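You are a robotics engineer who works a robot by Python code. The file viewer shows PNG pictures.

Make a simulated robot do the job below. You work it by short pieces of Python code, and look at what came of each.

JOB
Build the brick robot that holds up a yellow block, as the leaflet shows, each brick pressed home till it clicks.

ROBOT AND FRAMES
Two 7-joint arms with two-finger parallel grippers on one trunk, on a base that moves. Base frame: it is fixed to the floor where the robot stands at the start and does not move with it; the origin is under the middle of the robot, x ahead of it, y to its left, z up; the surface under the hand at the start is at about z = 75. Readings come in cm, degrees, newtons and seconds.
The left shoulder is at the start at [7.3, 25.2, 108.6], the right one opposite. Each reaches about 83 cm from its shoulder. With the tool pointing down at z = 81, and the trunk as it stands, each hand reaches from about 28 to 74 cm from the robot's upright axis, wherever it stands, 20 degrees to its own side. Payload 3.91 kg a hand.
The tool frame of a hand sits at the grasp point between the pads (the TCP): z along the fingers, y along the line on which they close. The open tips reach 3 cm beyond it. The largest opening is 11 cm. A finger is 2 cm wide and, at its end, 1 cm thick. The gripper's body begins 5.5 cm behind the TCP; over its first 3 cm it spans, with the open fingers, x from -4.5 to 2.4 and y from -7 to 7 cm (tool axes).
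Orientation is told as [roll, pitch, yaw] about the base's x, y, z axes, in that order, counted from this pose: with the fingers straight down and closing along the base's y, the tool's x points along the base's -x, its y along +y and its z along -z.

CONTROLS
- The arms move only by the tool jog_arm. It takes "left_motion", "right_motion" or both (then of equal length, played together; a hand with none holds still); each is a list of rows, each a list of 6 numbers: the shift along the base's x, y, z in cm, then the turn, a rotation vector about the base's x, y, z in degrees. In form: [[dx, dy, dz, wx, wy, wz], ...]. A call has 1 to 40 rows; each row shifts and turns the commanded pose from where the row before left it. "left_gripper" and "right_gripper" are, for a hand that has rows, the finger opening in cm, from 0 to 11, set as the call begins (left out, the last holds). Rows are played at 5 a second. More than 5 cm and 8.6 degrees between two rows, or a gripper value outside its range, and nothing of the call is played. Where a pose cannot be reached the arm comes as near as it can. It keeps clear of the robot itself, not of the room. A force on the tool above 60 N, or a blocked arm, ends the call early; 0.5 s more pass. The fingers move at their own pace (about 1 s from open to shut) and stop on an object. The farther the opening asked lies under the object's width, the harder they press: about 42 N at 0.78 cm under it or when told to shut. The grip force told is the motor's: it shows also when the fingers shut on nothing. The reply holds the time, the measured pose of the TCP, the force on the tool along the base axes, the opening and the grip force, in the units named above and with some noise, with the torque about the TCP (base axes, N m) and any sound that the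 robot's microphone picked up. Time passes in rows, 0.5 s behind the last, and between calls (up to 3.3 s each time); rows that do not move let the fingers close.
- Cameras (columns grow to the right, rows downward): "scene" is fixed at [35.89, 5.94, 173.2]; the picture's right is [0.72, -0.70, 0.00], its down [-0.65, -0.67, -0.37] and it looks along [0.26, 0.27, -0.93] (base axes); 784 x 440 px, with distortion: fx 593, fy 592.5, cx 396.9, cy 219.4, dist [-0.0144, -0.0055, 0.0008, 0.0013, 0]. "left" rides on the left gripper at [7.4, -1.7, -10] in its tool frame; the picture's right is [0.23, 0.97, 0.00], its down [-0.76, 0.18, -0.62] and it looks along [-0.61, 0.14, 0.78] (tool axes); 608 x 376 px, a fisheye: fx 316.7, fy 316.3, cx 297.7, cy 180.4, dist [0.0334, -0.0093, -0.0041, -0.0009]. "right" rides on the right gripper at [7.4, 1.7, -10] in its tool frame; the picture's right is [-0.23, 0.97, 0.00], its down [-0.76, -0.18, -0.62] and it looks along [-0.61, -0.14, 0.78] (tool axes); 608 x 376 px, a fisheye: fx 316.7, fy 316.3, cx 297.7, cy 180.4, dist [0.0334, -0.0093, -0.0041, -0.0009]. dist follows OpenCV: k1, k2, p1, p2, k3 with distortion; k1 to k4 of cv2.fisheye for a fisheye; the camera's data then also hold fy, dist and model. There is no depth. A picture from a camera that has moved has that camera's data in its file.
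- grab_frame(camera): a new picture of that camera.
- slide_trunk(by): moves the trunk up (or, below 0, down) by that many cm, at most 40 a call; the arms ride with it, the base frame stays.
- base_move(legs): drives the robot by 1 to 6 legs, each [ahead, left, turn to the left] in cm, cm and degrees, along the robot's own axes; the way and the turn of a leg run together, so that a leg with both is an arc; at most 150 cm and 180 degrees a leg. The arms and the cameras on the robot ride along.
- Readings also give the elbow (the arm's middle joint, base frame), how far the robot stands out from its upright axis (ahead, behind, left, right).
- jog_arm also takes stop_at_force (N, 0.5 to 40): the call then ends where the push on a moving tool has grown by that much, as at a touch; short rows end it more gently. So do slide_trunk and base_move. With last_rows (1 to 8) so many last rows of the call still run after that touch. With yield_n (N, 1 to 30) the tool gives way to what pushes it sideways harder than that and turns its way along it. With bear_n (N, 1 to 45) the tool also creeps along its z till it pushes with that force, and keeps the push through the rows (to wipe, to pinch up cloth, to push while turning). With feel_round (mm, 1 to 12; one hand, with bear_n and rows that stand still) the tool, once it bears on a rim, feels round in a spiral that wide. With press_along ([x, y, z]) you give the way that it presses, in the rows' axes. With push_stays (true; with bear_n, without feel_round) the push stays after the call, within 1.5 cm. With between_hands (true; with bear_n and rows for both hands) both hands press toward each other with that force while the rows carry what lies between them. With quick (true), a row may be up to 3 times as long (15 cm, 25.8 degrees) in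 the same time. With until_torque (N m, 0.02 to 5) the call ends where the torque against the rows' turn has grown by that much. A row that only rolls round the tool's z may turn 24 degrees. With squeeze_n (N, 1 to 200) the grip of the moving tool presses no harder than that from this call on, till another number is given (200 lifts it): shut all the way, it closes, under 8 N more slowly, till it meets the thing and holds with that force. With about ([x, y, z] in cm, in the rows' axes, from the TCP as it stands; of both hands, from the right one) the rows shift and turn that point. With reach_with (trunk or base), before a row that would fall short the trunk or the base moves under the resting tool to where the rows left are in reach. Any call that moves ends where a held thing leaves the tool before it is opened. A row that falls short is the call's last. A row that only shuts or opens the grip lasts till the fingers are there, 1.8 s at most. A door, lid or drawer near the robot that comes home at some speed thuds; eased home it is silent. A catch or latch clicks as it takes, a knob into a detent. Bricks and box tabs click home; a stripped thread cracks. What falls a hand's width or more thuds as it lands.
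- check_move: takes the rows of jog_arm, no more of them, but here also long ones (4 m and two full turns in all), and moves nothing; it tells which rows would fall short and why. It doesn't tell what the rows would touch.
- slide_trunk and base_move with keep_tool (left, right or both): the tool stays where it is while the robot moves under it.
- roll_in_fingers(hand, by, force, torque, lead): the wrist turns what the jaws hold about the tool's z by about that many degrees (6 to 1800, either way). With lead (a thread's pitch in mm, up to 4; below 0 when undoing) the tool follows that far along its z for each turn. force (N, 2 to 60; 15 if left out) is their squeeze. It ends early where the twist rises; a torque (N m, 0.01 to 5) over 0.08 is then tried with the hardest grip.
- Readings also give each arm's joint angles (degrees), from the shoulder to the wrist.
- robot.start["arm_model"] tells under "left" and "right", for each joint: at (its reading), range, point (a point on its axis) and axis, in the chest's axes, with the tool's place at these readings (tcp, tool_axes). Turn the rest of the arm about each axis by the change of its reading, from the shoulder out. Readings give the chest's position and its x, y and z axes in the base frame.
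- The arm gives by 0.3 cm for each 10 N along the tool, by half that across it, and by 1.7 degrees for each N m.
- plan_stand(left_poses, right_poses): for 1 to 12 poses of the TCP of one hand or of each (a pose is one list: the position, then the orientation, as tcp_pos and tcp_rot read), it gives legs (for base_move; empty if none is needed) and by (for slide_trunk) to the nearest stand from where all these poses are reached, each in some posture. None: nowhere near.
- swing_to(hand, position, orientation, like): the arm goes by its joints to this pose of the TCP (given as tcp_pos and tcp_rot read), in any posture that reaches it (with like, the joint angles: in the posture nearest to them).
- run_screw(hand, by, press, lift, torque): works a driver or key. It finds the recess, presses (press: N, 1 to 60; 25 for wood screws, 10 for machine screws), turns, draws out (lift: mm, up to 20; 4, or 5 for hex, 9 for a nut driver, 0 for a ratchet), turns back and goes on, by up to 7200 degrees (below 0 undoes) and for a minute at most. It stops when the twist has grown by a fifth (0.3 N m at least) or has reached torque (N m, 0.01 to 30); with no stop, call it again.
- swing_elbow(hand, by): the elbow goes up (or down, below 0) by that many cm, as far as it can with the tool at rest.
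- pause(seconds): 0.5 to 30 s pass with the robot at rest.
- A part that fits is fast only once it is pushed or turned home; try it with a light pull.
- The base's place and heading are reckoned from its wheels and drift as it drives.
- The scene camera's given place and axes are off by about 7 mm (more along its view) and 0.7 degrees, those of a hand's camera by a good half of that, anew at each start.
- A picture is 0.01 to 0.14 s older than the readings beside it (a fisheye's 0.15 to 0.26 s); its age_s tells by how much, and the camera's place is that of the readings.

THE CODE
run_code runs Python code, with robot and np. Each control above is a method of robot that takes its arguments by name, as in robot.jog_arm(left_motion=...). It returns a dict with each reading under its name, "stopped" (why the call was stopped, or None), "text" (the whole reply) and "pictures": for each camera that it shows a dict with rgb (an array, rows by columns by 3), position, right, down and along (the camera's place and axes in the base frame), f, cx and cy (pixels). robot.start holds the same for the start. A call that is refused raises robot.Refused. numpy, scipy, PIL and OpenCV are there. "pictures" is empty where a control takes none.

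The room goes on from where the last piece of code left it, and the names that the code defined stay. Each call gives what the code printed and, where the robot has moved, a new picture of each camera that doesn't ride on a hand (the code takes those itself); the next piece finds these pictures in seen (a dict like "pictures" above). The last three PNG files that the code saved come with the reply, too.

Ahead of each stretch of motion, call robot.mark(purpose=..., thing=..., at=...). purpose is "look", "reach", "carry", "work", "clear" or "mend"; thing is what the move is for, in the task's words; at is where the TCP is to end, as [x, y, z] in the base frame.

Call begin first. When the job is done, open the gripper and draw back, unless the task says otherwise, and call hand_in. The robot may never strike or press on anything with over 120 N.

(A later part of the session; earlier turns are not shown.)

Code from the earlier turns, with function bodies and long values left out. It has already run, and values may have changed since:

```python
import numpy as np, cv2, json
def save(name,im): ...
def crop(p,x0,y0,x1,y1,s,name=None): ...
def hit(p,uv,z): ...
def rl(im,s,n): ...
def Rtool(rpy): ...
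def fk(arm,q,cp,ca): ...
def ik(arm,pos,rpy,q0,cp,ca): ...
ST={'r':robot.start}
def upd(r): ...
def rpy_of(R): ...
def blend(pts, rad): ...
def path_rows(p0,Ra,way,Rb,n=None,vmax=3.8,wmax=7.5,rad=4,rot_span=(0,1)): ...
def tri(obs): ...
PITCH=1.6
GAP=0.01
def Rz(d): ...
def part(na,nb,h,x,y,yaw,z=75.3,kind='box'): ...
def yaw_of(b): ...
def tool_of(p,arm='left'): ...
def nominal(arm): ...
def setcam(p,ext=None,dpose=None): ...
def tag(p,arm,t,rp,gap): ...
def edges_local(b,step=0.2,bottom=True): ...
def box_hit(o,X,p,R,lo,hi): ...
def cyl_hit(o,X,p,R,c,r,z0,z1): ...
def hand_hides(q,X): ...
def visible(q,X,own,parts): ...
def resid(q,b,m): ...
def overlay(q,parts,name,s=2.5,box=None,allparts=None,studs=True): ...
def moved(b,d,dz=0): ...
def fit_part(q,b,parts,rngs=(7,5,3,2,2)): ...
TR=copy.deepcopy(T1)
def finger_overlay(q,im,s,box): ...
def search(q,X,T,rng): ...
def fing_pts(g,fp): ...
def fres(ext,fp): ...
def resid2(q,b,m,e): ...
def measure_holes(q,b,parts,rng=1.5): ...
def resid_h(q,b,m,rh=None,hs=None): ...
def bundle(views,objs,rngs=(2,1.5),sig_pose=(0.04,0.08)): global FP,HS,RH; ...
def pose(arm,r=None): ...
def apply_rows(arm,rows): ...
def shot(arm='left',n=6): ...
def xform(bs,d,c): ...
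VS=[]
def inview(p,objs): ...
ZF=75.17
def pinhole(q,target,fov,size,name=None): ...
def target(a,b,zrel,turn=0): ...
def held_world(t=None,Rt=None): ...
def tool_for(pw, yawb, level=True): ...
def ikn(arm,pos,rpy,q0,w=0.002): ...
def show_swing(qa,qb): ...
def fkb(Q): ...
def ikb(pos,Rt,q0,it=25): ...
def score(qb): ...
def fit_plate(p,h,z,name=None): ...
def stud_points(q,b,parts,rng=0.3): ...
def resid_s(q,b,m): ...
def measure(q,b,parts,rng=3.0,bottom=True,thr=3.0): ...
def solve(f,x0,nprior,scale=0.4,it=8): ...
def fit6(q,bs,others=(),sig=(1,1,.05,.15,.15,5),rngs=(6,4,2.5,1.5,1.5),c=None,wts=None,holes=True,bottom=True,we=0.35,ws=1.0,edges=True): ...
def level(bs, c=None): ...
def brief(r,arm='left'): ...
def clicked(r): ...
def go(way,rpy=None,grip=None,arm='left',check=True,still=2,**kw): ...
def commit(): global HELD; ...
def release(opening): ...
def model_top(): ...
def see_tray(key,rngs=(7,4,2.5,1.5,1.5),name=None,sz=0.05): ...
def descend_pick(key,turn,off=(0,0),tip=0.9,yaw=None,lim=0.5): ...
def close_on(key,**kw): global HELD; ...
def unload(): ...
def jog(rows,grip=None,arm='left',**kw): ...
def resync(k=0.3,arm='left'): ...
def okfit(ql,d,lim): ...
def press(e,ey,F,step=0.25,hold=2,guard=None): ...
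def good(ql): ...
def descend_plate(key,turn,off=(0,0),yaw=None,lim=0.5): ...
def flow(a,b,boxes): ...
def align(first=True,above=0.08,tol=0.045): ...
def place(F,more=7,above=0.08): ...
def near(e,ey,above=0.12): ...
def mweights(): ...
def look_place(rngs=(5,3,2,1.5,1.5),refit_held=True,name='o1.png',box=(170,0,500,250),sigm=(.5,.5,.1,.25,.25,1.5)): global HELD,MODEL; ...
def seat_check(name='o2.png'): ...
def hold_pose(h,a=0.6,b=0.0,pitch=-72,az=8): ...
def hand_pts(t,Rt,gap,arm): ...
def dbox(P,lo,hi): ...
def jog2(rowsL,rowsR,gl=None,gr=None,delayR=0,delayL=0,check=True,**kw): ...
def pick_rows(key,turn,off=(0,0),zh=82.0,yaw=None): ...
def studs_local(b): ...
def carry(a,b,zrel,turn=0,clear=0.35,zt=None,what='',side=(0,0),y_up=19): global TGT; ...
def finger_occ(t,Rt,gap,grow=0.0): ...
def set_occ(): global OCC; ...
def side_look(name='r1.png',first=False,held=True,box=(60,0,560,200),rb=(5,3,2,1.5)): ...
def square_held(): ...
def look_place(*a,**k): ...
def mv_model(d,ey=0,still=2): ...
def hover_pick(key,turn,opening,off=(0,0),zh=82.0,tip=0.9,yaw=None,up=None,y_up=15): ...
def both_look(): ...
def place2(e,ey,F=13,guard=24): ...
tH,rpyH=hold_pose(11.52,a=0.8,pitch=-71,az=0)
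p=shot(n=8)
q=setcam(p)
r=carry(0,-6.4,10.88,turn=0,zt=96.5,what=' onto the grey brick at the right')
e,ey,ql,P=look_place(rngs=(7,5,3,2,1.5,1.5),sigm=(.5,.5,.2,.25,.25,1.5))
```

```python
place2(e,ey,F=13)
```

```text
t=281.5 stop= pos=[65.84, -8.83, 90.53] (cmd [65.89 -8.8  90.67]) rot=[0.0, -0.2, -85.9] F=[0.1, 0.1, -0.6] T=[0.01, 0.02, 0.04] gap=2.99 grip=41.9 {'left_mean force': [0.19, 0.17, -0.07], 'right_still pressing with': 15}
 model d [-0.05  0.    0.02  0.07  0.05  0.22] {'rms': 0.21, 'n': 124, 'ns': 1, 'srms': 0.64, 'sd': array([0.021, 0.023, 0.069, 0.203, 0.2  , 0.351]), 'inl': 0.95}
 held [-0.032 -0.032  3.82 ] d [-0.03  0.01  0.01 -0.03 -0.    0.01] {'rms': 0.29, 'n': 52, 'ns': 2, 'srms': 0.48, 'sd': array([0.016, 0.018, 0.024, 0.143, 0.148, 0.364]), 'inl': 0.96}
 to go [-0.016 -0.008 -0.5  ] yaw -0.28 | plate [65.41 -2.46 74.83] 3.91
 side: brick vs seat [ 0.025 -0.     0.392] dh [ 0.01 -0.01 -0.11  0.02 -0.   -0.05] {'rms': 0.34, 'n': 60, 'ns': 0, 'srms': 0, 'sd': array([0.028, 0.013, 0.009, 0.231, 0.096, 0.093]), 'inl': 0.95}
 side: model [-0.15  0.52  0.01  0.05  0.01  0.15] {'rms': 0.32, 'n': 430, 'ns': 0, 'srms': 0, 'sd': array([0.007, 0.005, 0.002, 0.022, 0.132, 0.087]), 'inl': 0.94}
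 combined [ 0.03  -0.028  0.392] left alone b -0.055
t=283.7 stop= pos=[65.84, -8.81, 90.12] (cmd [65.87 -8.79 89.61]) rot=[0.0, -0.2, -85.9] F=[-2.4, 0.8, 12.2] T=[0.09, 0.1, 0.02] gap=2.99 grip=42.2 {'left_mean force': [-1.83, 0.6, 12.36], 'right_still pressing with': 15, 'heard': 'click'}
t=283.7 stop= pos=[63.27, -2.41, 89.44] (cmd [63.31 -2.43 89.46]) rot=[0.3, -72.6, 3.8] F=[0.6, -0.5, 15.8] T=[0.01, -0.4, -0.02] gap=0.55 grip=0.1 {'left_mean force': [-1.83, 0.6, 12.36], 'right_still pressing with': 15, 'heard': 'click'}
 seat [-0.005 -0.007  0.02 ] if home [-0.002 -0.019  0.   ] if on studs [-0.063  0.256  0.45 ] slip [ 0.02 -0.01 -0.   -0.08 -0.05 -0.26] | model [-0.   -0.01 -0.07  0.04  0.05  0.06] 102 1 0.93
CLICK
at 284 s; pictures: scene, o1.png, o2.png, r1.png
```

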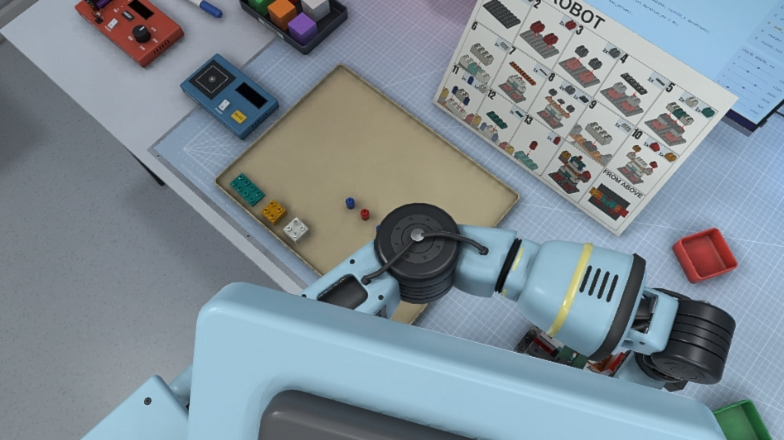

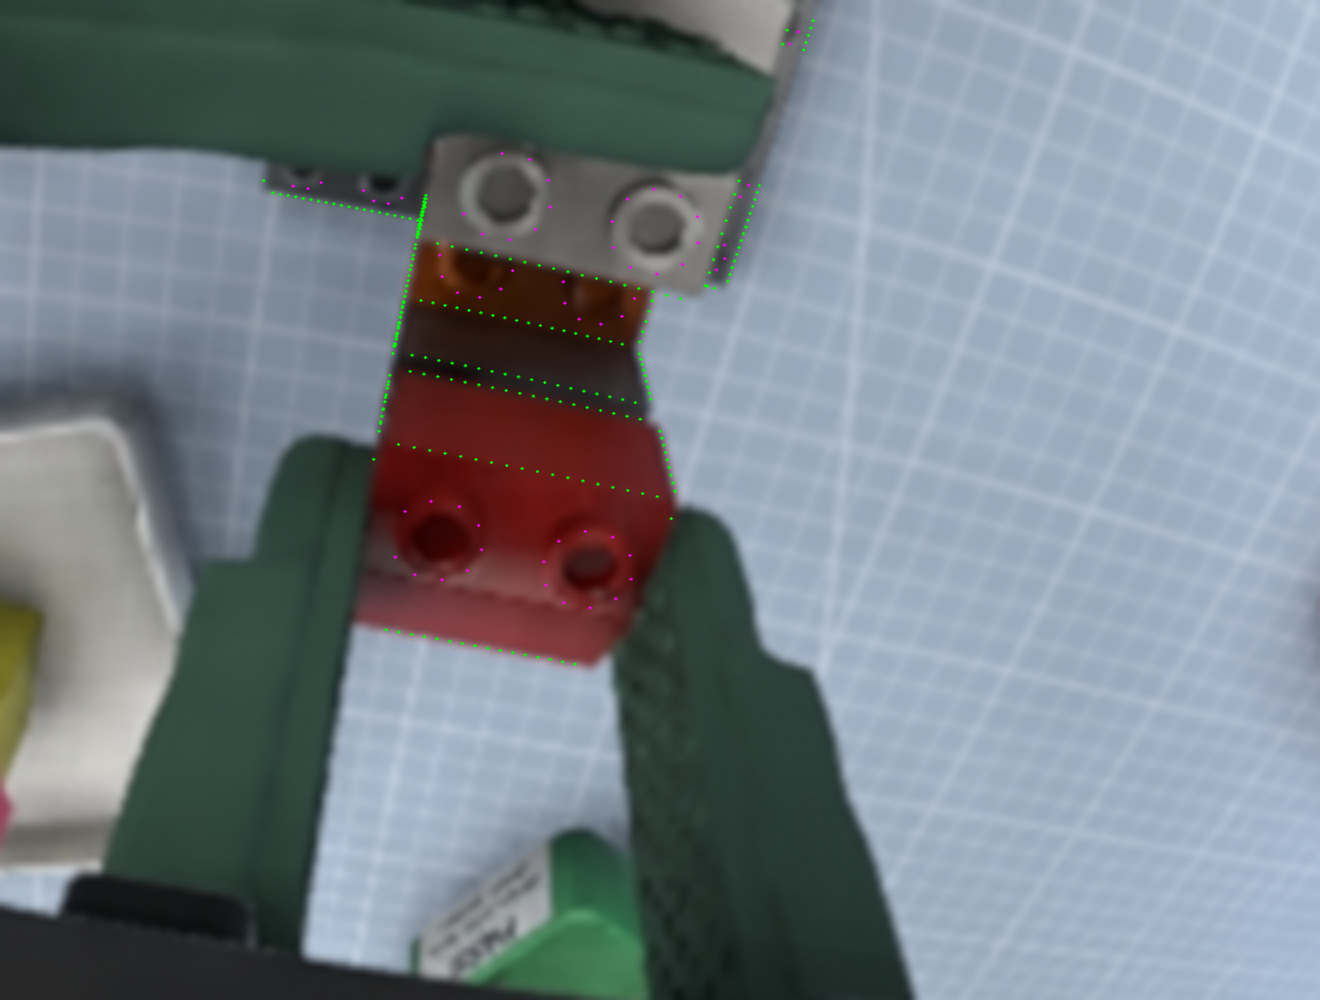

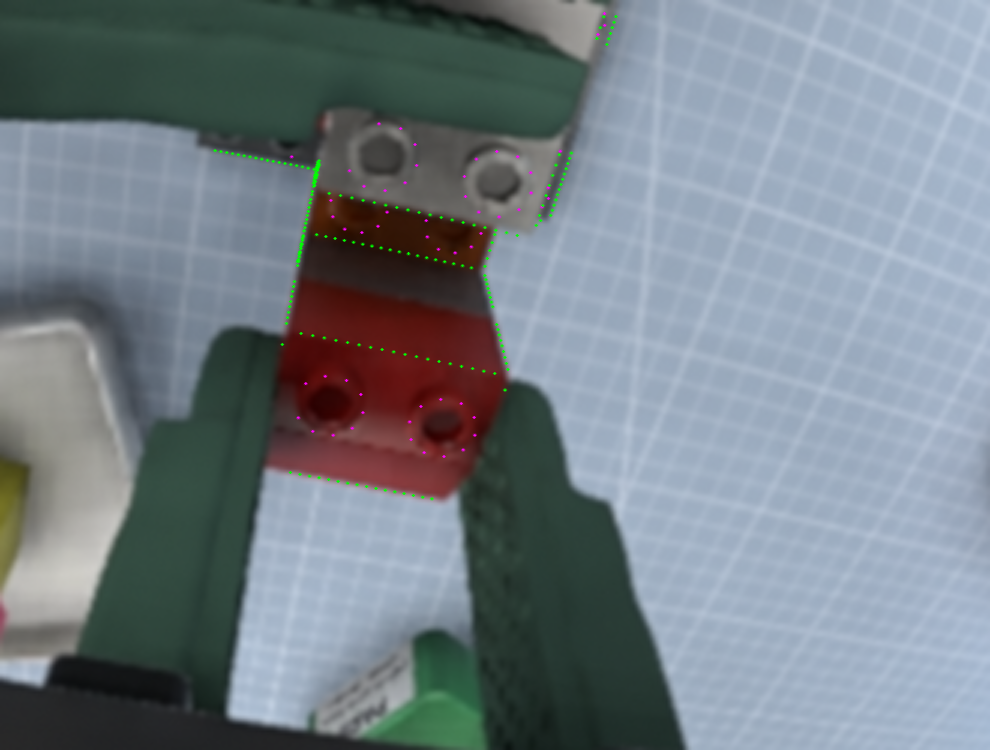

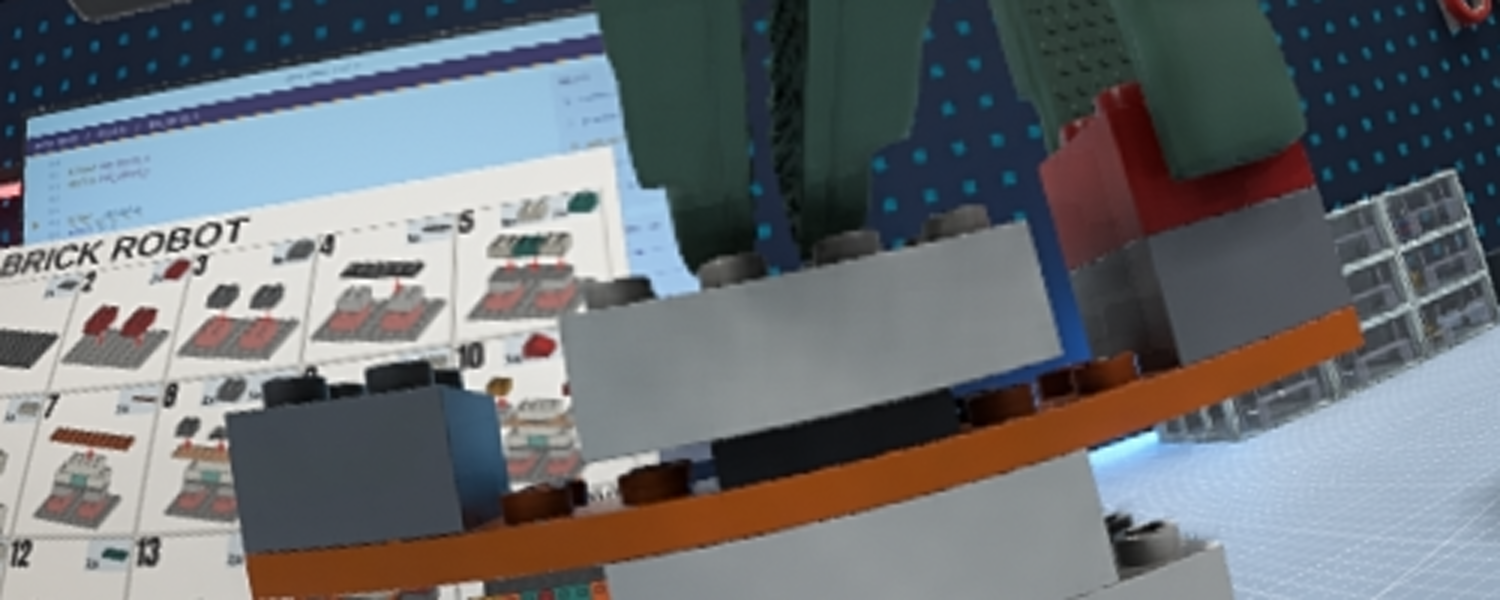

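```python
unload(); r=release(4.3)
hover_pick('yellow',0,4.3,up=96.3); brief(ST['r'],'right')
p,b,d,ql=see_tray('yellow',name='o1.png')
```

```text
t=284.3 stop= pos=[65.85, -8.8, 90.14] (cmd [65.87 -8.79 90.24]) rot=[-0.1, -0.2, -85.9] F=[-1.9, 0.6, -0.1] T=[-0.03, 0.03, 0.0] gap=2.99 grip=41.5 {'right_still pressing with': 15}
t=285.2 stop= pos=[65.88, -8.73, 90.07] (cmd [65.87 -8.79 90.24]) rot=[0.0, -0.1, -85.9] F=[0.9, -0.3, -0.2] T=[0.0, -0.01, -0.02] gap=4.34 grip=0.1 {'left_mean force': [-0.46, 0.23, 0.09], 'right_still pressing with': 15}
t=290.7 stop= pos=[48.11, 49.27, 81.82] (cmd [48.1  49.12 82.  ]) rot=[0.1, 0.2, 3.0] F=[0.8, 0.0, 0.1] T=[-0.03, -0.04, -0.02] gap=4.34 grip=0.0 {'left_mean force': [0.17, 0.37, -0.02], 'right_still pressing with': 15}
t=290.7 stop= pos=[63.46, -2.46, 89.34] (cmd [63.31 -2.43 89.46]) rot=[0.4, -72.6, 3.6] F=[0.3, 0.5, 15.6] T=[0.04, -0.39, -0.03] gap=0.55 grip=0.0 {'left_mean force': [0.17, 0.37, -0.02], 'right_still pressing with': 15}
 see yellow [48.31 49.23 75.17] 4.1 d [ 0.21  0.12 -0.   -0.   -0.    1.25] {'rms': 0.27, 'n': 81, 'ns': 4, 'srms': 0.23, 'sd': array([0.024, 0.01 , 0.041, 0.05 , 0.05 , 0.414]), 'inl': 0.97}
at 291 s; pictures: scene, o1.png
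```

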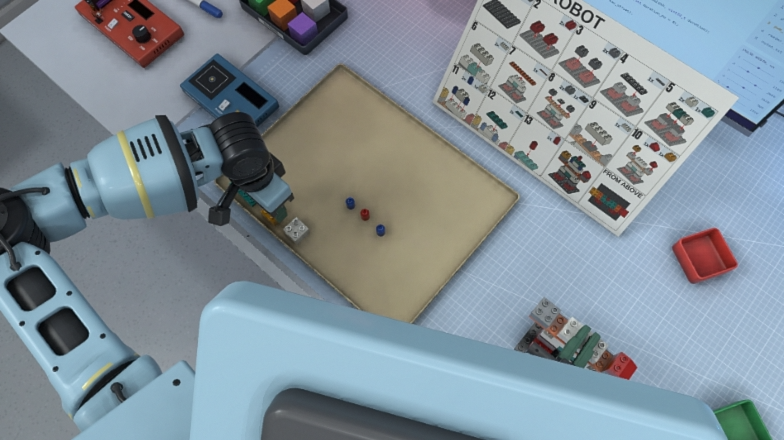

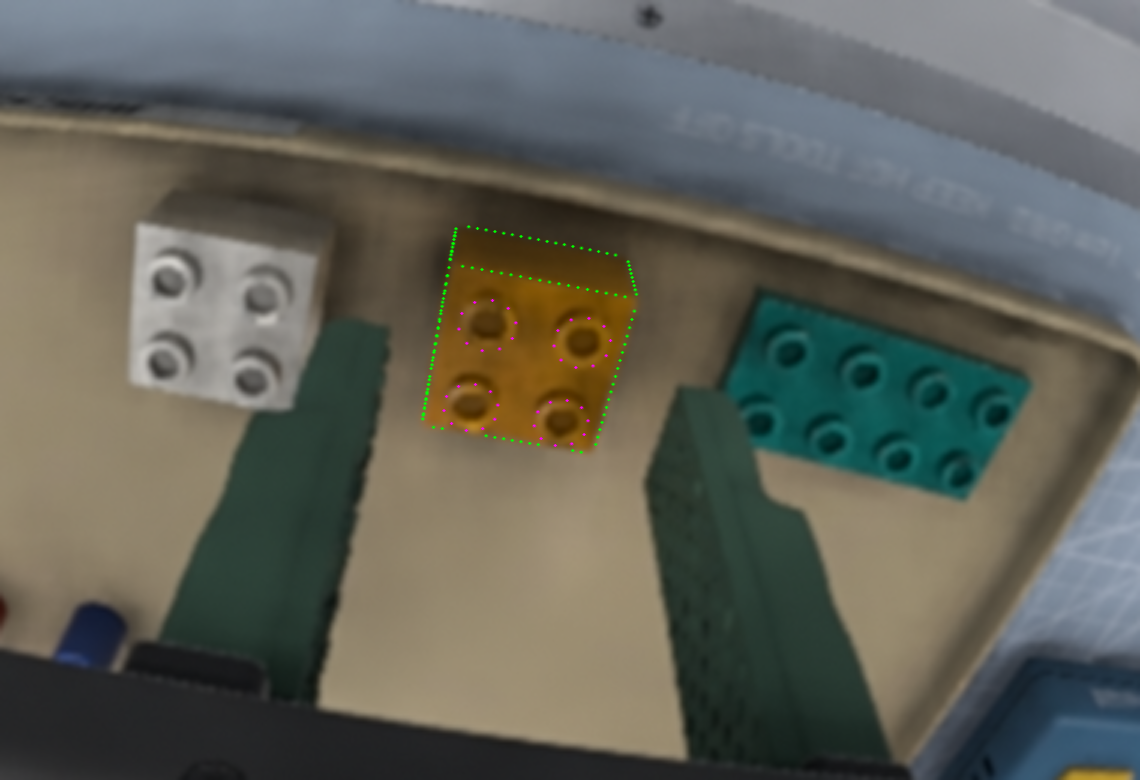

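```python
for k in ('wh_f2','teal24'):
    p_,b_,d_,q_=see_tray(k)
    if okfit(q_,d_,0.6): TR[k]=b_
descend_pick('yellow',0); close_on('yellow'); square_held()
r=carry(0,6.4,10.88,turn=-90,zt=94,what=' onto the grey brick at the left'); brief(r,'right'); set_occ()
e,ey,ql,P=look_place(rngs=(7,5,3,2,1.5,1.5),sigm=(.5,.5,.2,.25,.25,1.5))
rel=side_look(first=True)
```

```text
see wh_f2 [48.85 43.83 75.18] 0.6 d [ 0.17  0.05  0.01  0.   -0.   -0.46] {'rms': 0.36, 'n': 57, 'ns': 3, 'srms': 0.35, 'sd': array([0.027, 0.019, 0.046, 0.05 , 0.05 , 0.627]), 'inl': 0.95}
 see teal24 [47.89 56.47 75.17] 1.3 d [ 0.28  0.37 -0.   -0.    0.    0.27] {'rms': 0.23, 'n': 62, 'ns': 7, 'srms': 0.21, 'sd': array([0.021, 0.028, 0.043, 0.05 , 0.05 , 0.298]), 'inl': 0.99}
 see yellow [48.31 49.23 75.17] 4.0 d [ 0.21  0.12 -0.   -0.   -0.    1.2 ] {'rms': 0.27, 'n': 81, 'ns': 4, 'srms': 0.23, 'sd': array([0.024, 0.01 , 0.041, 0.05 , 0.05 , 0.416]), 'inl': 0.97}
t=292.6 stop= pos=[48.37, 49.26, 79.11] (cmd [48.31 49.23 79.07]) rot=[0.1, 0.1, 4.0] F=[-0.5, 0.2, 0.3] T=[0.05, 0.0, 0.01] gap=4.34 grip=0.0 {'right_still pressing with': 15}
 see yellow [48.22 49.22 75.22] 4.7 d [-0.09 -0.02  0.06  0.    0.    0.64] {'rms': 0.37, 'n': 79, 'ns': 4, 'srms': 0.27, 'sd': array([0.032, 0.011, 0.049, 0.05 , 0.05 , 0.392]), 'inl': 0.92}
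t=293.1 stop= pos=[48.31, 49.12, 79.04] (cmd [48.31 49.23 79.07]) rot=[0.1, 0.0, 4.0] F=[-0.9, -0.7, 0.2] T=[0.0, -0.03, 0.01] gap=3.02 grip=41.7 {'left_mean force': [0.36, -0.09, -0.2], 'right_still pressing with': 15}
 held [-0.018 -0.009  3.825] d [ 0.11 -0.    0.02 -0.03  0.02  0.02] {'rms': 0.3, 'n': 49, 'ns': 3, 'srms': 0.48, 'sd': array([0.04 , 0.022, 0.06 , 0.292, 0.288, 0.564]), 'inl': 0.91}
t=298.8 stop= pos=[64.92, 3.78, 91.05] (cmd [64.98  3.94 90.96]) rot=[0.1, 0.2, -86.0] F=[0.0, 0.3, -0.6] T=[0.01, -0.02, 0.03] gap=3.02 grip=42.1 {'left_mean force': [-0.22, 0.18, -0.33], 'right_still pressing with': 15}
t=298.8 stop= pos=[63.39, -2.36, 89.37] (cmd [63.31 -2.43 89.46]) rot=[0.1, -72.4, 3.8] F=[-0.4, -0.2, 13.7] T=[0.03, -0.34, -0.01] gap=0.55 grip=0.0 {'left_mean force': [-0.22, 0.18, -0.33], 'right_still pressing with': 15}
 model d [-0.09  0.25  0.06 -0.01 -0.02  0.35] {'rms': 0.15, 'n': 211, 'ns': 5, 'srms': 0.2, 'sd': array([0.015, 0.027, 0.058, 0.191, 0.158, 0.218]), 'inl': 1.0}
 held [-0.029 -0.041  3.82 ] d [-0.03 -0.01  0.    0.02 -0.01 -0.01] {'rms': 0.44, 'n': 49, 'ns': 3, 'srms': 0.35, 'sd': array([0.013, 0.018, 0.023, 0.147, 0.147, 0.322]), 'inl': 0.85}
 to go [-0.062  0.26  -0.735] yaw 0.37 | plate [65.35 -2.21 74.89] 4.27
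 side: brick vs seat [ 0.042 -0.252  0.789] dh [-0.    0.01  0.05  0.03  0.01  0.04] {'rms': 0.46, 'n': 57, 'ns': 0, 'srms': 0, 'sd': array([0.026, 0.011, 0.011, 0.25 , 0.098, 0.091]), 'inl': 0.91}
 side: model [-0.06  0.33 -0.13 -0.    0.01 -0.29] {'rms': 0.32, 'n': 493, 'ns': 0, 'srms': 0, 'sd': array([0.006, 0.004, 0.002, 0.02 , 0.111, 0.075]), 'inl': 0.93}
at 299 s; pictures: scene, o2.png, o1.png, r1.png
```

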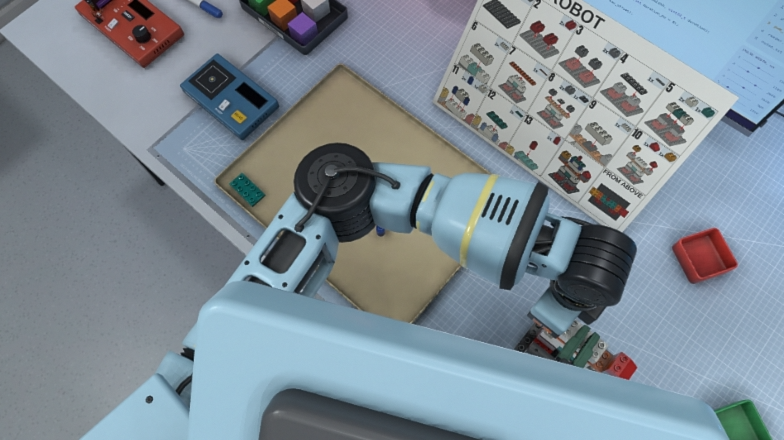

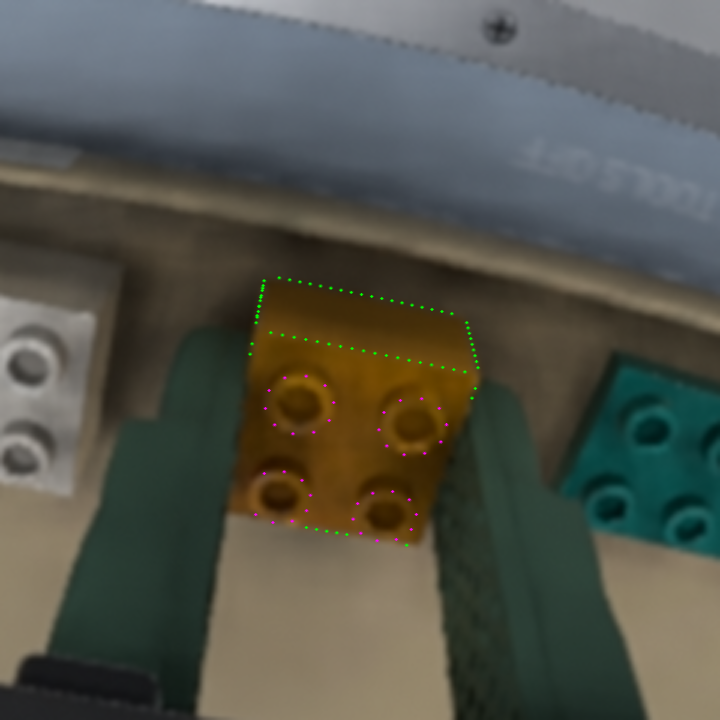

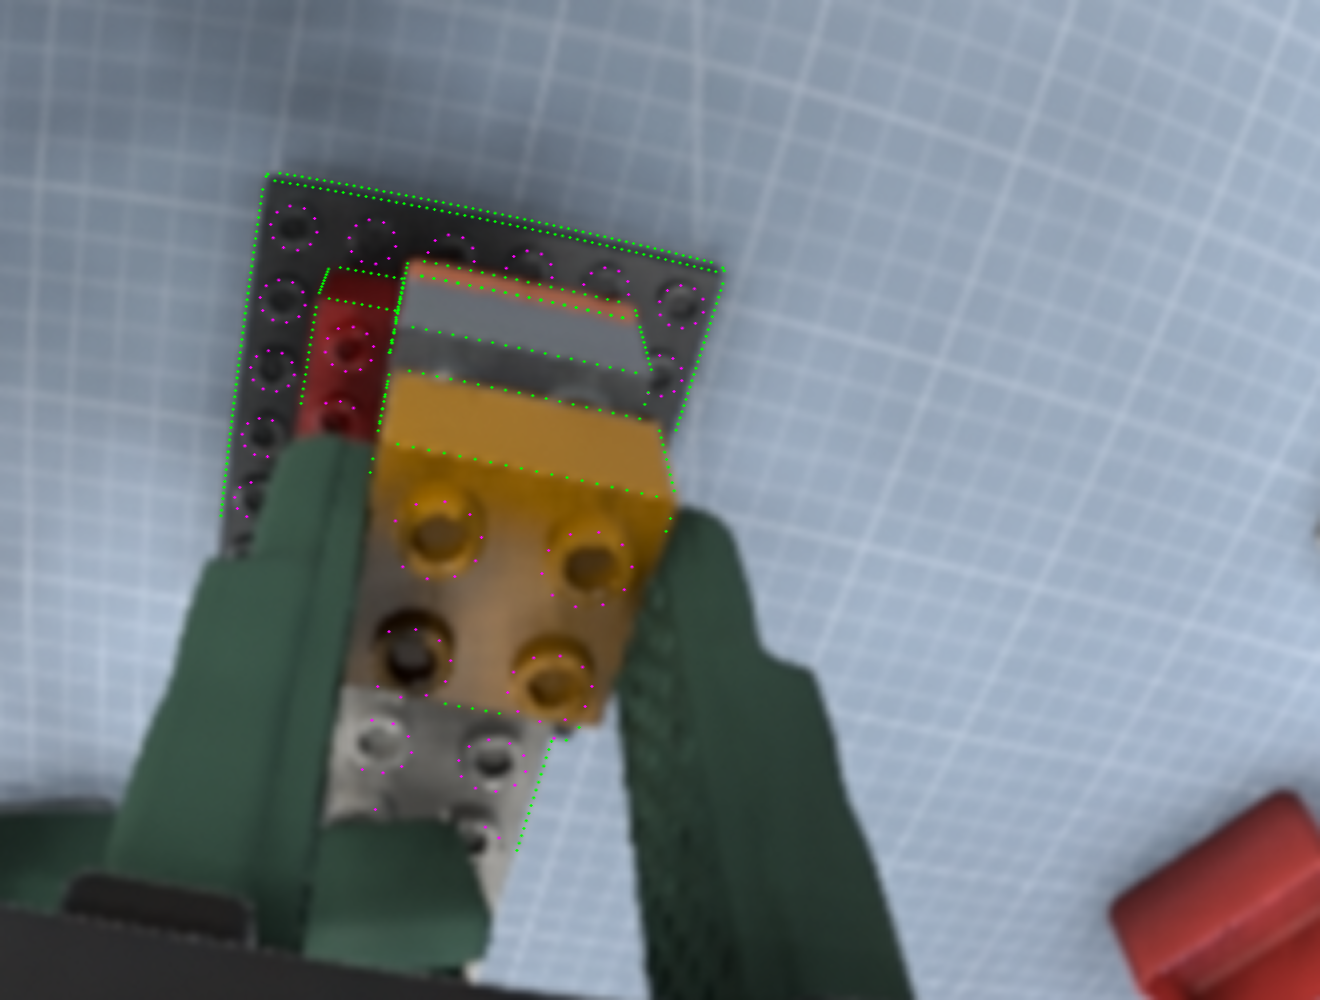

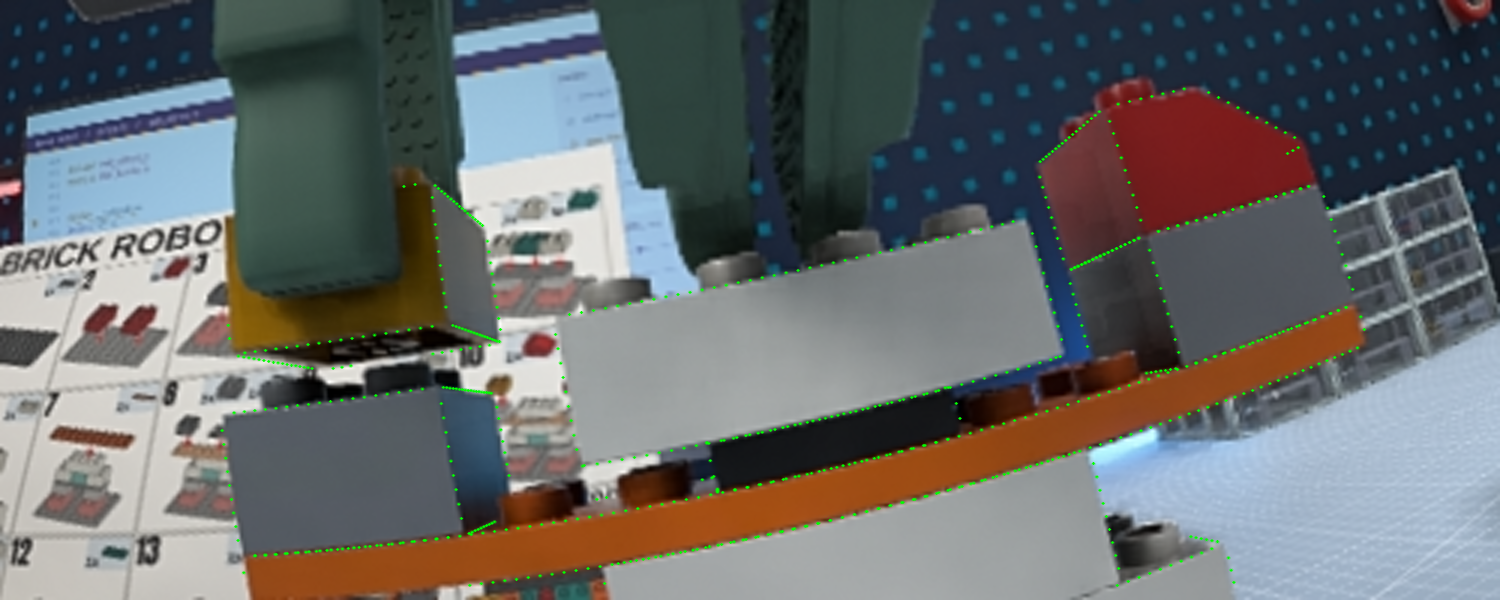

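```python
place2(e,ey,F=13)
```

```text
t=299.7 stop= pos=[64.86, 4.07, 90.72] (cmd [64.92  4.2  90.74]) rot=[0.1, 0.3, -86.0] F=[-0.8, 0.5, 0.4] T=[-0.02, 0.01, 0.02] gap=3.02 grip=42.3 {'left_mean force': [-0.06, 0.14, -0.03], 'right_still pressing with': 15}
 model d [ 0.02 -0.08 -0.03 -0.08  0.01  0.08] {'rms': 0.19, 'n': 202, 'ns': 6, 'srms': 0.21, 'sd': array([0.016, 0.035, 0.051, 0.21 , 0.158, 0.237]), 'inl': 0.98}
 held [-0.027 -0.037  3.815] d [0.   0.   0.01 0.01 0.   0.02] {'rms': 0.4, 'n': 49, 'ns': 3, 'srms': 0.41, 'sd': array([0.013, 0.018, 0.023, 0.147, 0.147, 0.322]), 'inl': 0.89}
 to go [ 0.016 -0.084 -0.548] yaw 0.41 | plate [65.38 -2.29 74.86] 4.34
 side: brick vs seat [-0.005  0.117  0.572] dh [ 0.    0.03  0.02 -0.    0.02  0.05] {'rms': 0.45, 'n': 56, 'ns': 0, 'srms': 0, 'sd': array([0.026, 0.012, 0.01 , 0.251, 0.097, 0.092]), 'inl': 0.86}
 side: model [-0.08  0.41 -0.11  0.   -0.03 -0.35] {'rms': 0.32, 'n': 493, 'ns': 0, 'srms': 0, 'sd': array([0.006, 0.004, 0.002, 0.02 , 0.113, 0.074]), 'inl': 0.94}
 combined [-0.013  0.108  0.572] left alone b 0.099
t=300.4 stop= pos=[64.86, 4.06, 90.73] (cmd [64.93  4.12 90.74]) rot=[0.1, 0.3, -86.0] F=[0.1, 0.7, 0.4] T=[-0.01, 0.01, 0.0] gap=3.02 grip=41.8 {'left_mean force': [-0.32, 0.03, -0.05], 'right_still pressing with': 15}
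 model d [ 0.01 -0.06  0.   -0.08  0.01  0.08] {'rms': 0.19, 'n': 203, 'ns': 6, 'srms': 0.39, 'sd': array([0.016, 0.035, 0.052, 0.211, 0.158, 0.239]), 'inl': 0.99}
 held [-0.023 -0.039  3.81 ] d [-0.    0.    0.01  0.01  0.    0.03] {'rms': 0.43, 'n': 49, 'ns': 3, 'srms': 0.35, 'sd': array([0.012, 0.018, 0.023, 0.147, 0.147, 0.318]), 'inl': 0.87}
 to go [ 0.015 -0.065 -0.553] yaw 0.48 | plate [65.4  -2.35 74.86] 4.43
 side: brick vs seat [-0.003  0.087  0.555] dh [0.01 0.02 0.   0.03 0.02 0.05] {'rms': 0.46, 'n': 54, 'ns': 0, 'srms': 0, 'sd': array([0.025, 0.012, 0.01 , 0.249, 0.097, 0.092]), 'inl': 0.81}
 side: model [-0.11  0.47 -0.11  0.01 -0.07 -0.42] {'rms': 0.33, 'n': 496, 'ns': 0, 'srms': 0, 'sd': array([0.006, 0.004, 0.001, 0.02 , 0.115, 0.074]), 'inl': 0.94}
 combined [-0.01   0.077  0.555] left alone b 0.068
t=301.1 stop= pos=[64.89, 4.03, 90.84] (cmd [64.95  4.06 90.74]) rot=[0.1, 0.3, -86.0] F=[-0.3, -0.9, 0.1] T=[0.01, 0.03, -0.02] gap=3.02 grip=41.7 {'left_mean force': [0.3, 0.1, 0.17], 'right_still pressing with': 15}
 model d [ 0.02  0.02  0.01 -0.04 -0.01 -0.08] {'rms': 0.17, 'n': 212, 'ns': 5, 'srms': 0.17, 'sd': array([0.015, 0.025, 0.049, 0.189, 0.155, 0.227]), 'inl': 0.99}
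 held [-0.02  -0.035  3.808] d [ 0.    0.    0.    0.01 -0.   -0.01] {'rms': 0.34, 'n': 49, 'ns': 3, 'srms': 0.41, 'sd': array([0.012, 0.018, 0.023, 0.147, 0.147, 0.326]), 'inl': 0.93}
 to go [ 0.014  0.01  -0.546] yaw 0.45 | plate [65.41 -2.34 74.87] 4.35
 side: brick vs seat [-0.002  0.012  0.585] dh [0.01 0.02 0.04 0.01 0.02 0.04] {'rms': 0.52, 'n': 55, 'ns': 0, 'srms': 0, 'sd': array([0.027, 0.012, 0.011, 0.254, 0.097, 0.091]), 'inl': 0.85}
 side: model [-0.11  0.45 -0.12  0.01 -0.05 -0.35] {'rms': 0.33, 'n': 495, 'ns': 0, 'srms': 0, 'sd': array([0.006, 0.004, 0.001, 0.02 , 0.114, 0.075]), 'inl': 0.94}
 combined [-0.019  0.013  0.585] left alone b 0.014
t=303.5 stop= pos=[64.85, 4.09, 90.15] (cmd [64.96  4.05 89.49]) rot=[0.2, 0.0, -86.1] F=[0.4, 2.4, 12.2] T=[-0.03, 0.09, 0.06] gap=3.02 grip=42.6 {'left_mean force': [0.12, 1.03, 12.49], 'right_still pressing with': 15, 'heard': 'click'}
t=303.5 stop= pos=[63.34, -2.37, 89.35] (cmd [63.31 -2.43 89.46]) rot=[0.2, -72.6, 3.7] F=[-0.9, -0.7, 15.4] T=[0.01, -0.41, -0.01] gap=0.55 grip=0.1 {'left_mean force': [0.12, 1.03, 12.49], 'right_still pressing with': 15, 'heard': 'click'}
 seat [-0.005 -0.026 -0.02 ] if home [-0.007 -0.014  0.   ] if on studs [-0.066  0.258  0.45 ] slip [-0.    0.    0.    0.03  0.01  0.16] | model [-0.1   0.05 -0.02 -0.07  0.04  0.02] 206 5 0.99
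CLICK
at 304 s; pictures: scene, o1.png, o2.png, r1.png
```

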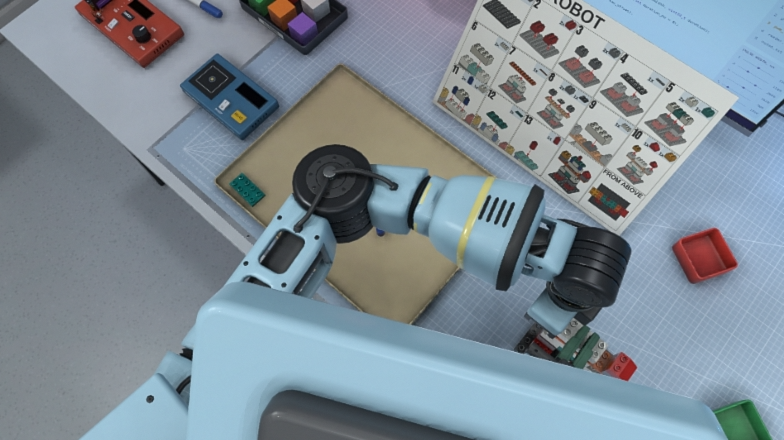

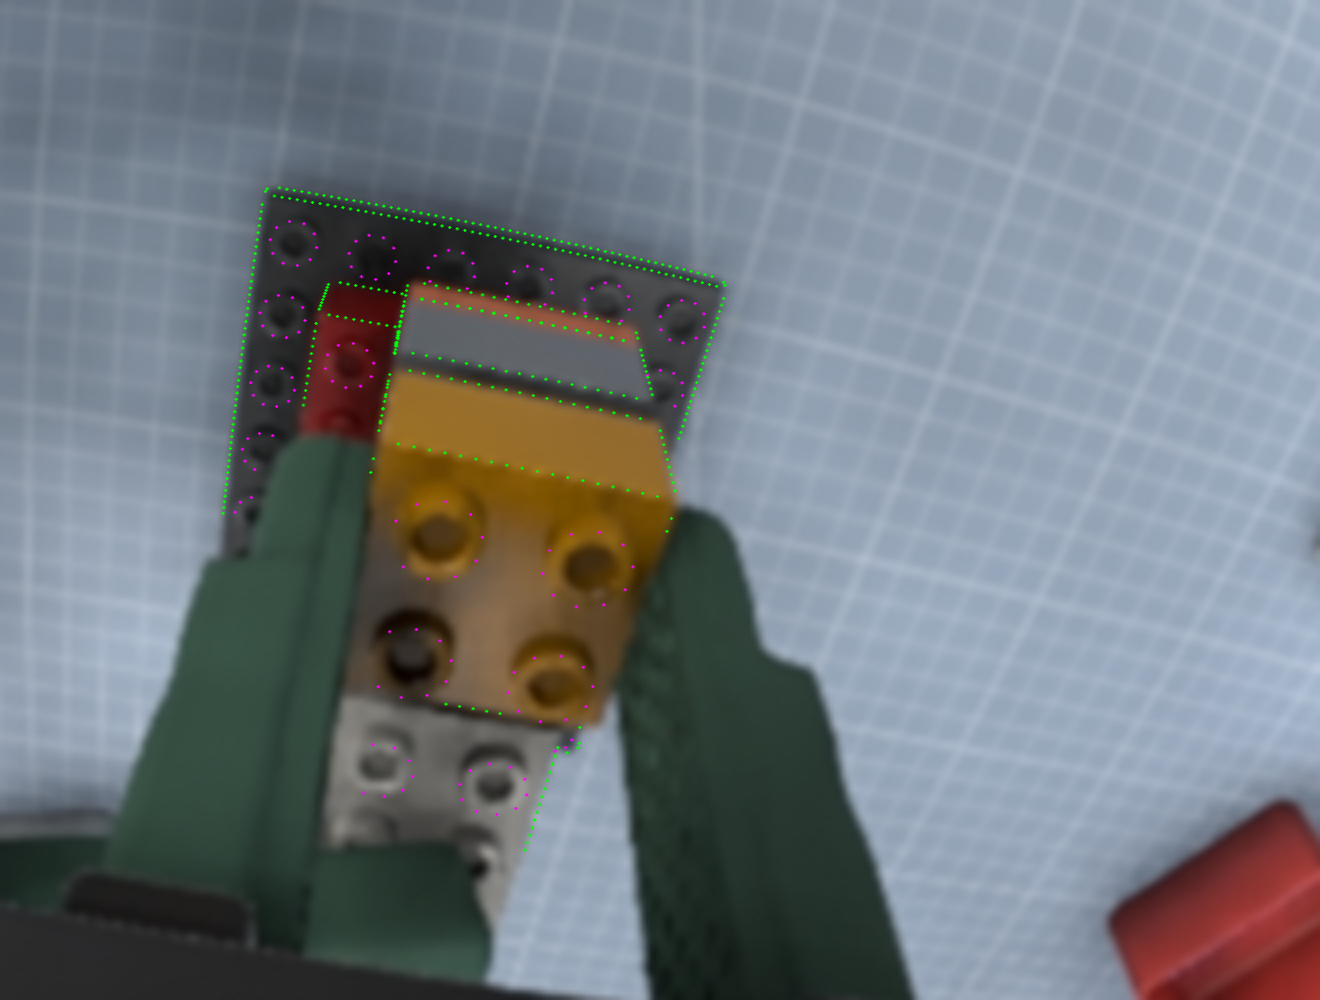

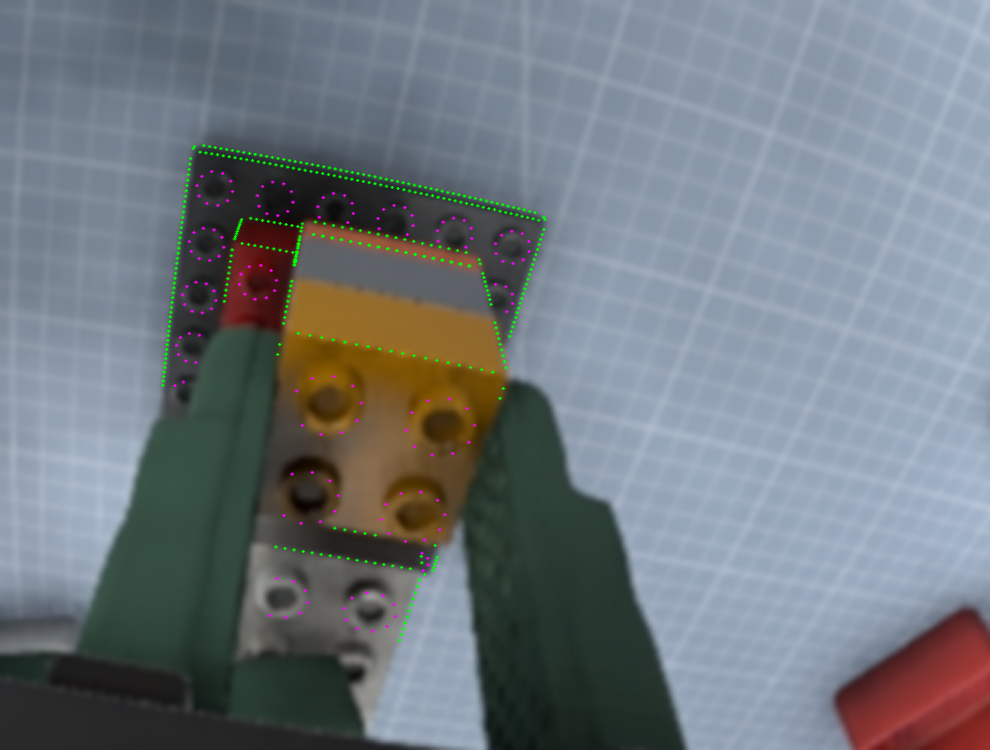

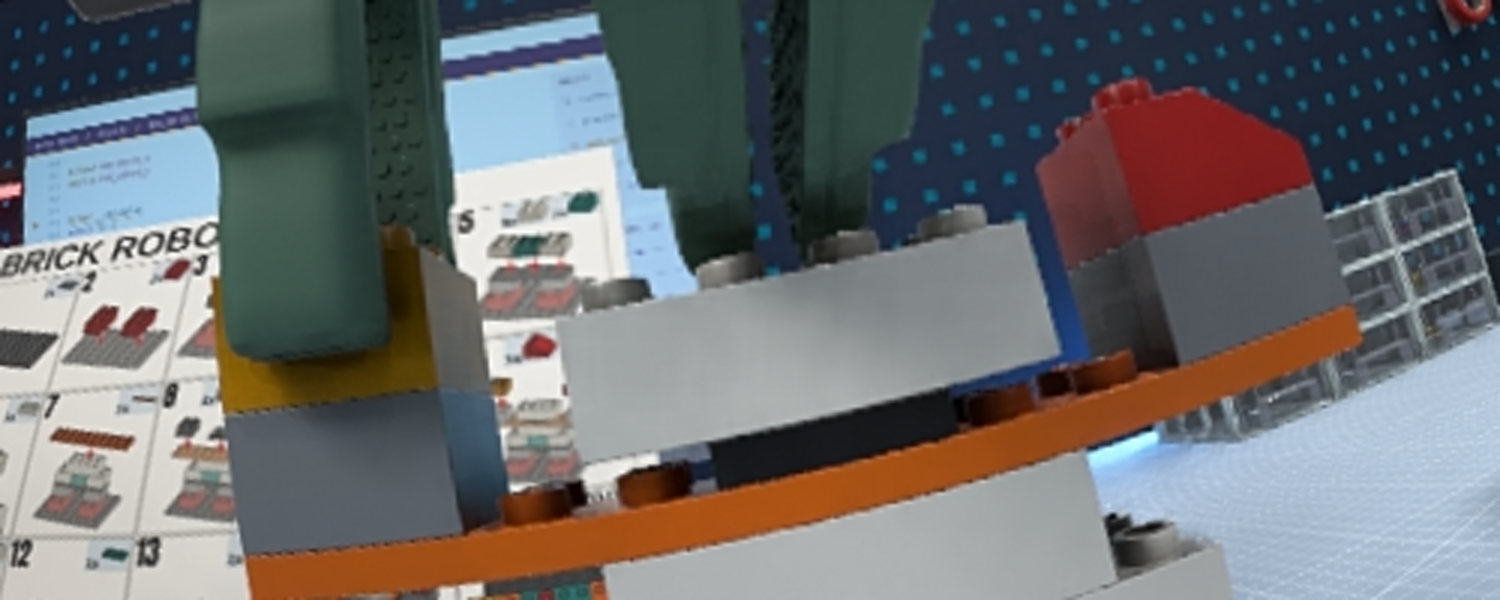

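```python
_setcam0=setcam; CAMPOS=[None]
def setcam(p,ext=None,dpose=None):
    q=_setcam0(p,ext,dpose); CAMPOS[0]=q['position'].copy(); return q
_edges0=edges_local
def edges_local(b,step=0.2,bottom=True):
    P,T,K=_edges0(b,step,bottom)
    if b['kind']=='round' and CAMPOS[0] is not None:
        A=PITCH/2-GAP; o=(CAMPOS[0]-b['p'])@b['R']; d=np.hypot(*o[:2])
        if d>2:
            for s in (-1,1):
                an=np.arctan2(o[1],o[0])+s*np.arccos(A/d); z=np.arange(0.15,b['h']-0.1,step*0.6)
                P=np.vstack([P,np.c_[0*z+A*np.cos(an),0*z+A*np.sin(an),z]]); T=np.vstack([T,np.tile([0,0,1.],(len(z),1))]); K=np.r_[K,np.ones(len(z),int)]
    return P,T,K
for k in ('blue1','blue2','redr'): TR[k]['R']=Rz(4.2)
# dry check of the right hand's way
pR,RR_=pose('right')
rowsR=path_rows(pR,RR_,[pR+[0,0,2.6],pR+[-7.2,-0.55,3.3]],RR_,vmax=1.8,rad=1.0)
print(rowsR.round(2)[:,:3], robot.check_move(right_motion=rowsR.tolist())['text'])
```

```text
[[ 0.    0.    0.34]
 [ 0.    0.    1.01]
 [-0.75 -0.06  1.31]
 [-1.73 -0.13  0.19]
 [-1.73 -0.13  0.17]
 [-1.66 -0.13  0.16]
 [-1.   -0.08  0.1 ]
 [-0.33 -0.03  0.03]] every row is in reach
at 304 s; pictures: scene
```

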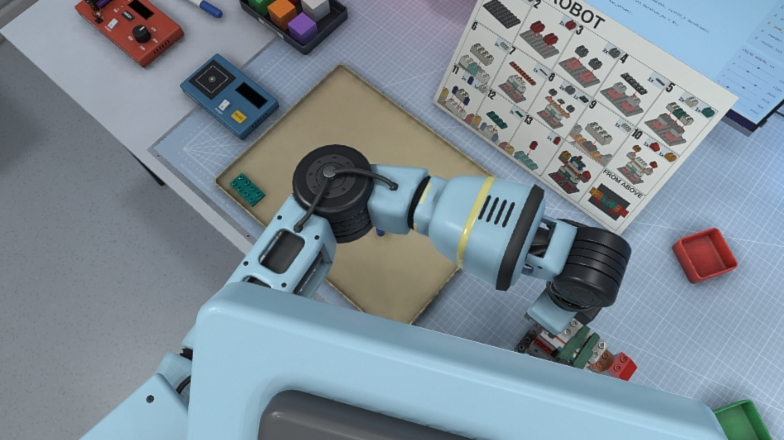

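```python
unload(); r=release(4.3)
assert r['left_grip_force']<3 and r['left_finger_gap']>4.0
rowsL,c=pick_rows('blue1',-90)
robot.mark(purpose='reach',thing='blue round brick (left hand); the right hand lets go of the model',at=[round(c[0],1),round(c[1],1),round(ZF+3.9,1)])
print((pose('left')[0]+np.cumsum(rowsL[:,:3],0)).round(1)[:6])
RR2=np.vstack([np.zeros((2,6)),rowsR]); k=5
t=robot.check_move(left_motion=rowsL.tolist())['text']; assert 'every row is in reach' in t, t
r=jog2(rowsL[:k],RR2[:k]); assert not r['stopped']
r=jog2(rowsL[k:],RR2[k:],gl=2.8,gr=6.0)
resync(); resync(1.0,'right'); set_occ()
p,b,d,ql=see_tray('blue1',name='o1.png')
RR=shot('right',4); save('r1.png',crop(RR,60,0,560,300,3)[::-1,::-1])
```

```text
t=304.1 stop= pos=[64.87, 4.07, 90.17] (cmd [64.96  4.05 90.12]) rot=[0.1, 0.2, -86.0] F=[-1.0, 1.0, 0.6] T=[-0.01, -0.06, 0.02] gap=3.02 grip=42.0 {'right_still pressing with': 15}
t=304.7 stop= pos=[65.07, 4.07, 90.16] (cmd [64.96  4.05 90.12]) rot=[-0.3, -0.1, -86.1] F=[0.3, 0.4, -0.5] T=[0.0, 0.0, 0.01] gap=4.34 grip=0.2 {'left_mean force': [-0.08, 0.55, 0.48], 'right_still pressing with': 15}
[[65.   4.1 90.8]
 [65.   4.1 93. ]
 [64.8  6.6 94.9]
 [64.6 10.4 94.9]
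 [64.3 14.1 94.8]
 [63.6 17.6 93.6]]
t=306.2 stop= pos=[64.47, 13.96, 94.68] (cmd [64.35 14.12 94.82]) rot=[-0.1, -0.3, -86.2] F=[0.6, -0.4, 0.1] T=[0.01, 0.01, 0.0] gap=4.34 grip=0.1 
t=306.2 stop= pos=[62.45, -2.6, 91.5] (cmd [62.56 -2.49 92.11]) rot=[-0.2, -71.2, 4.3] F=[-0.1, 0.8, -0.4] T=[0.04, 0.02, -0.03] gap=0.55 grip=0.0 
t=309.0 stop= pos=[58.69, 33.45, 81.84] (cmd [58.98 33.44 82.  ]) rot=[-0.1, -0.2, -86.2] F=[-0.6, 0.6, -0.8] T=[0.06, 0.04, -0.01] gap=2.84 grip=0.0 {'left_mean force': [0.19, 0.05, 0.16]}
t=309.0 stop= pos=[56.16, -2.96, 92.01] (cmd [56.11 -2.98 92.76]) rot=[-0.1, -71.3, 4.1] F=[-0.2, 0.6, -0.1] T=[0.01, -0.01, 0.02] gap=6.02 grip=0.0 {'left_mean force': [0.19, 0.05, 0.16]}
 see blue1 [59.11 33.3  75.15] 4.2 d [ 0.14 -0.14 -0.02 -0.   -0.   -0.  ] {'rms': 0.45, 'n': 65, 'ns': 1, 'srms': 0.54, 'sd': array([0.015, 0.035, 0.049, 0.05 , 0.05 , 0.05 ]), 'inl': 0.76}
at 309 s; pictures: scene, o1.png, r1.png
```

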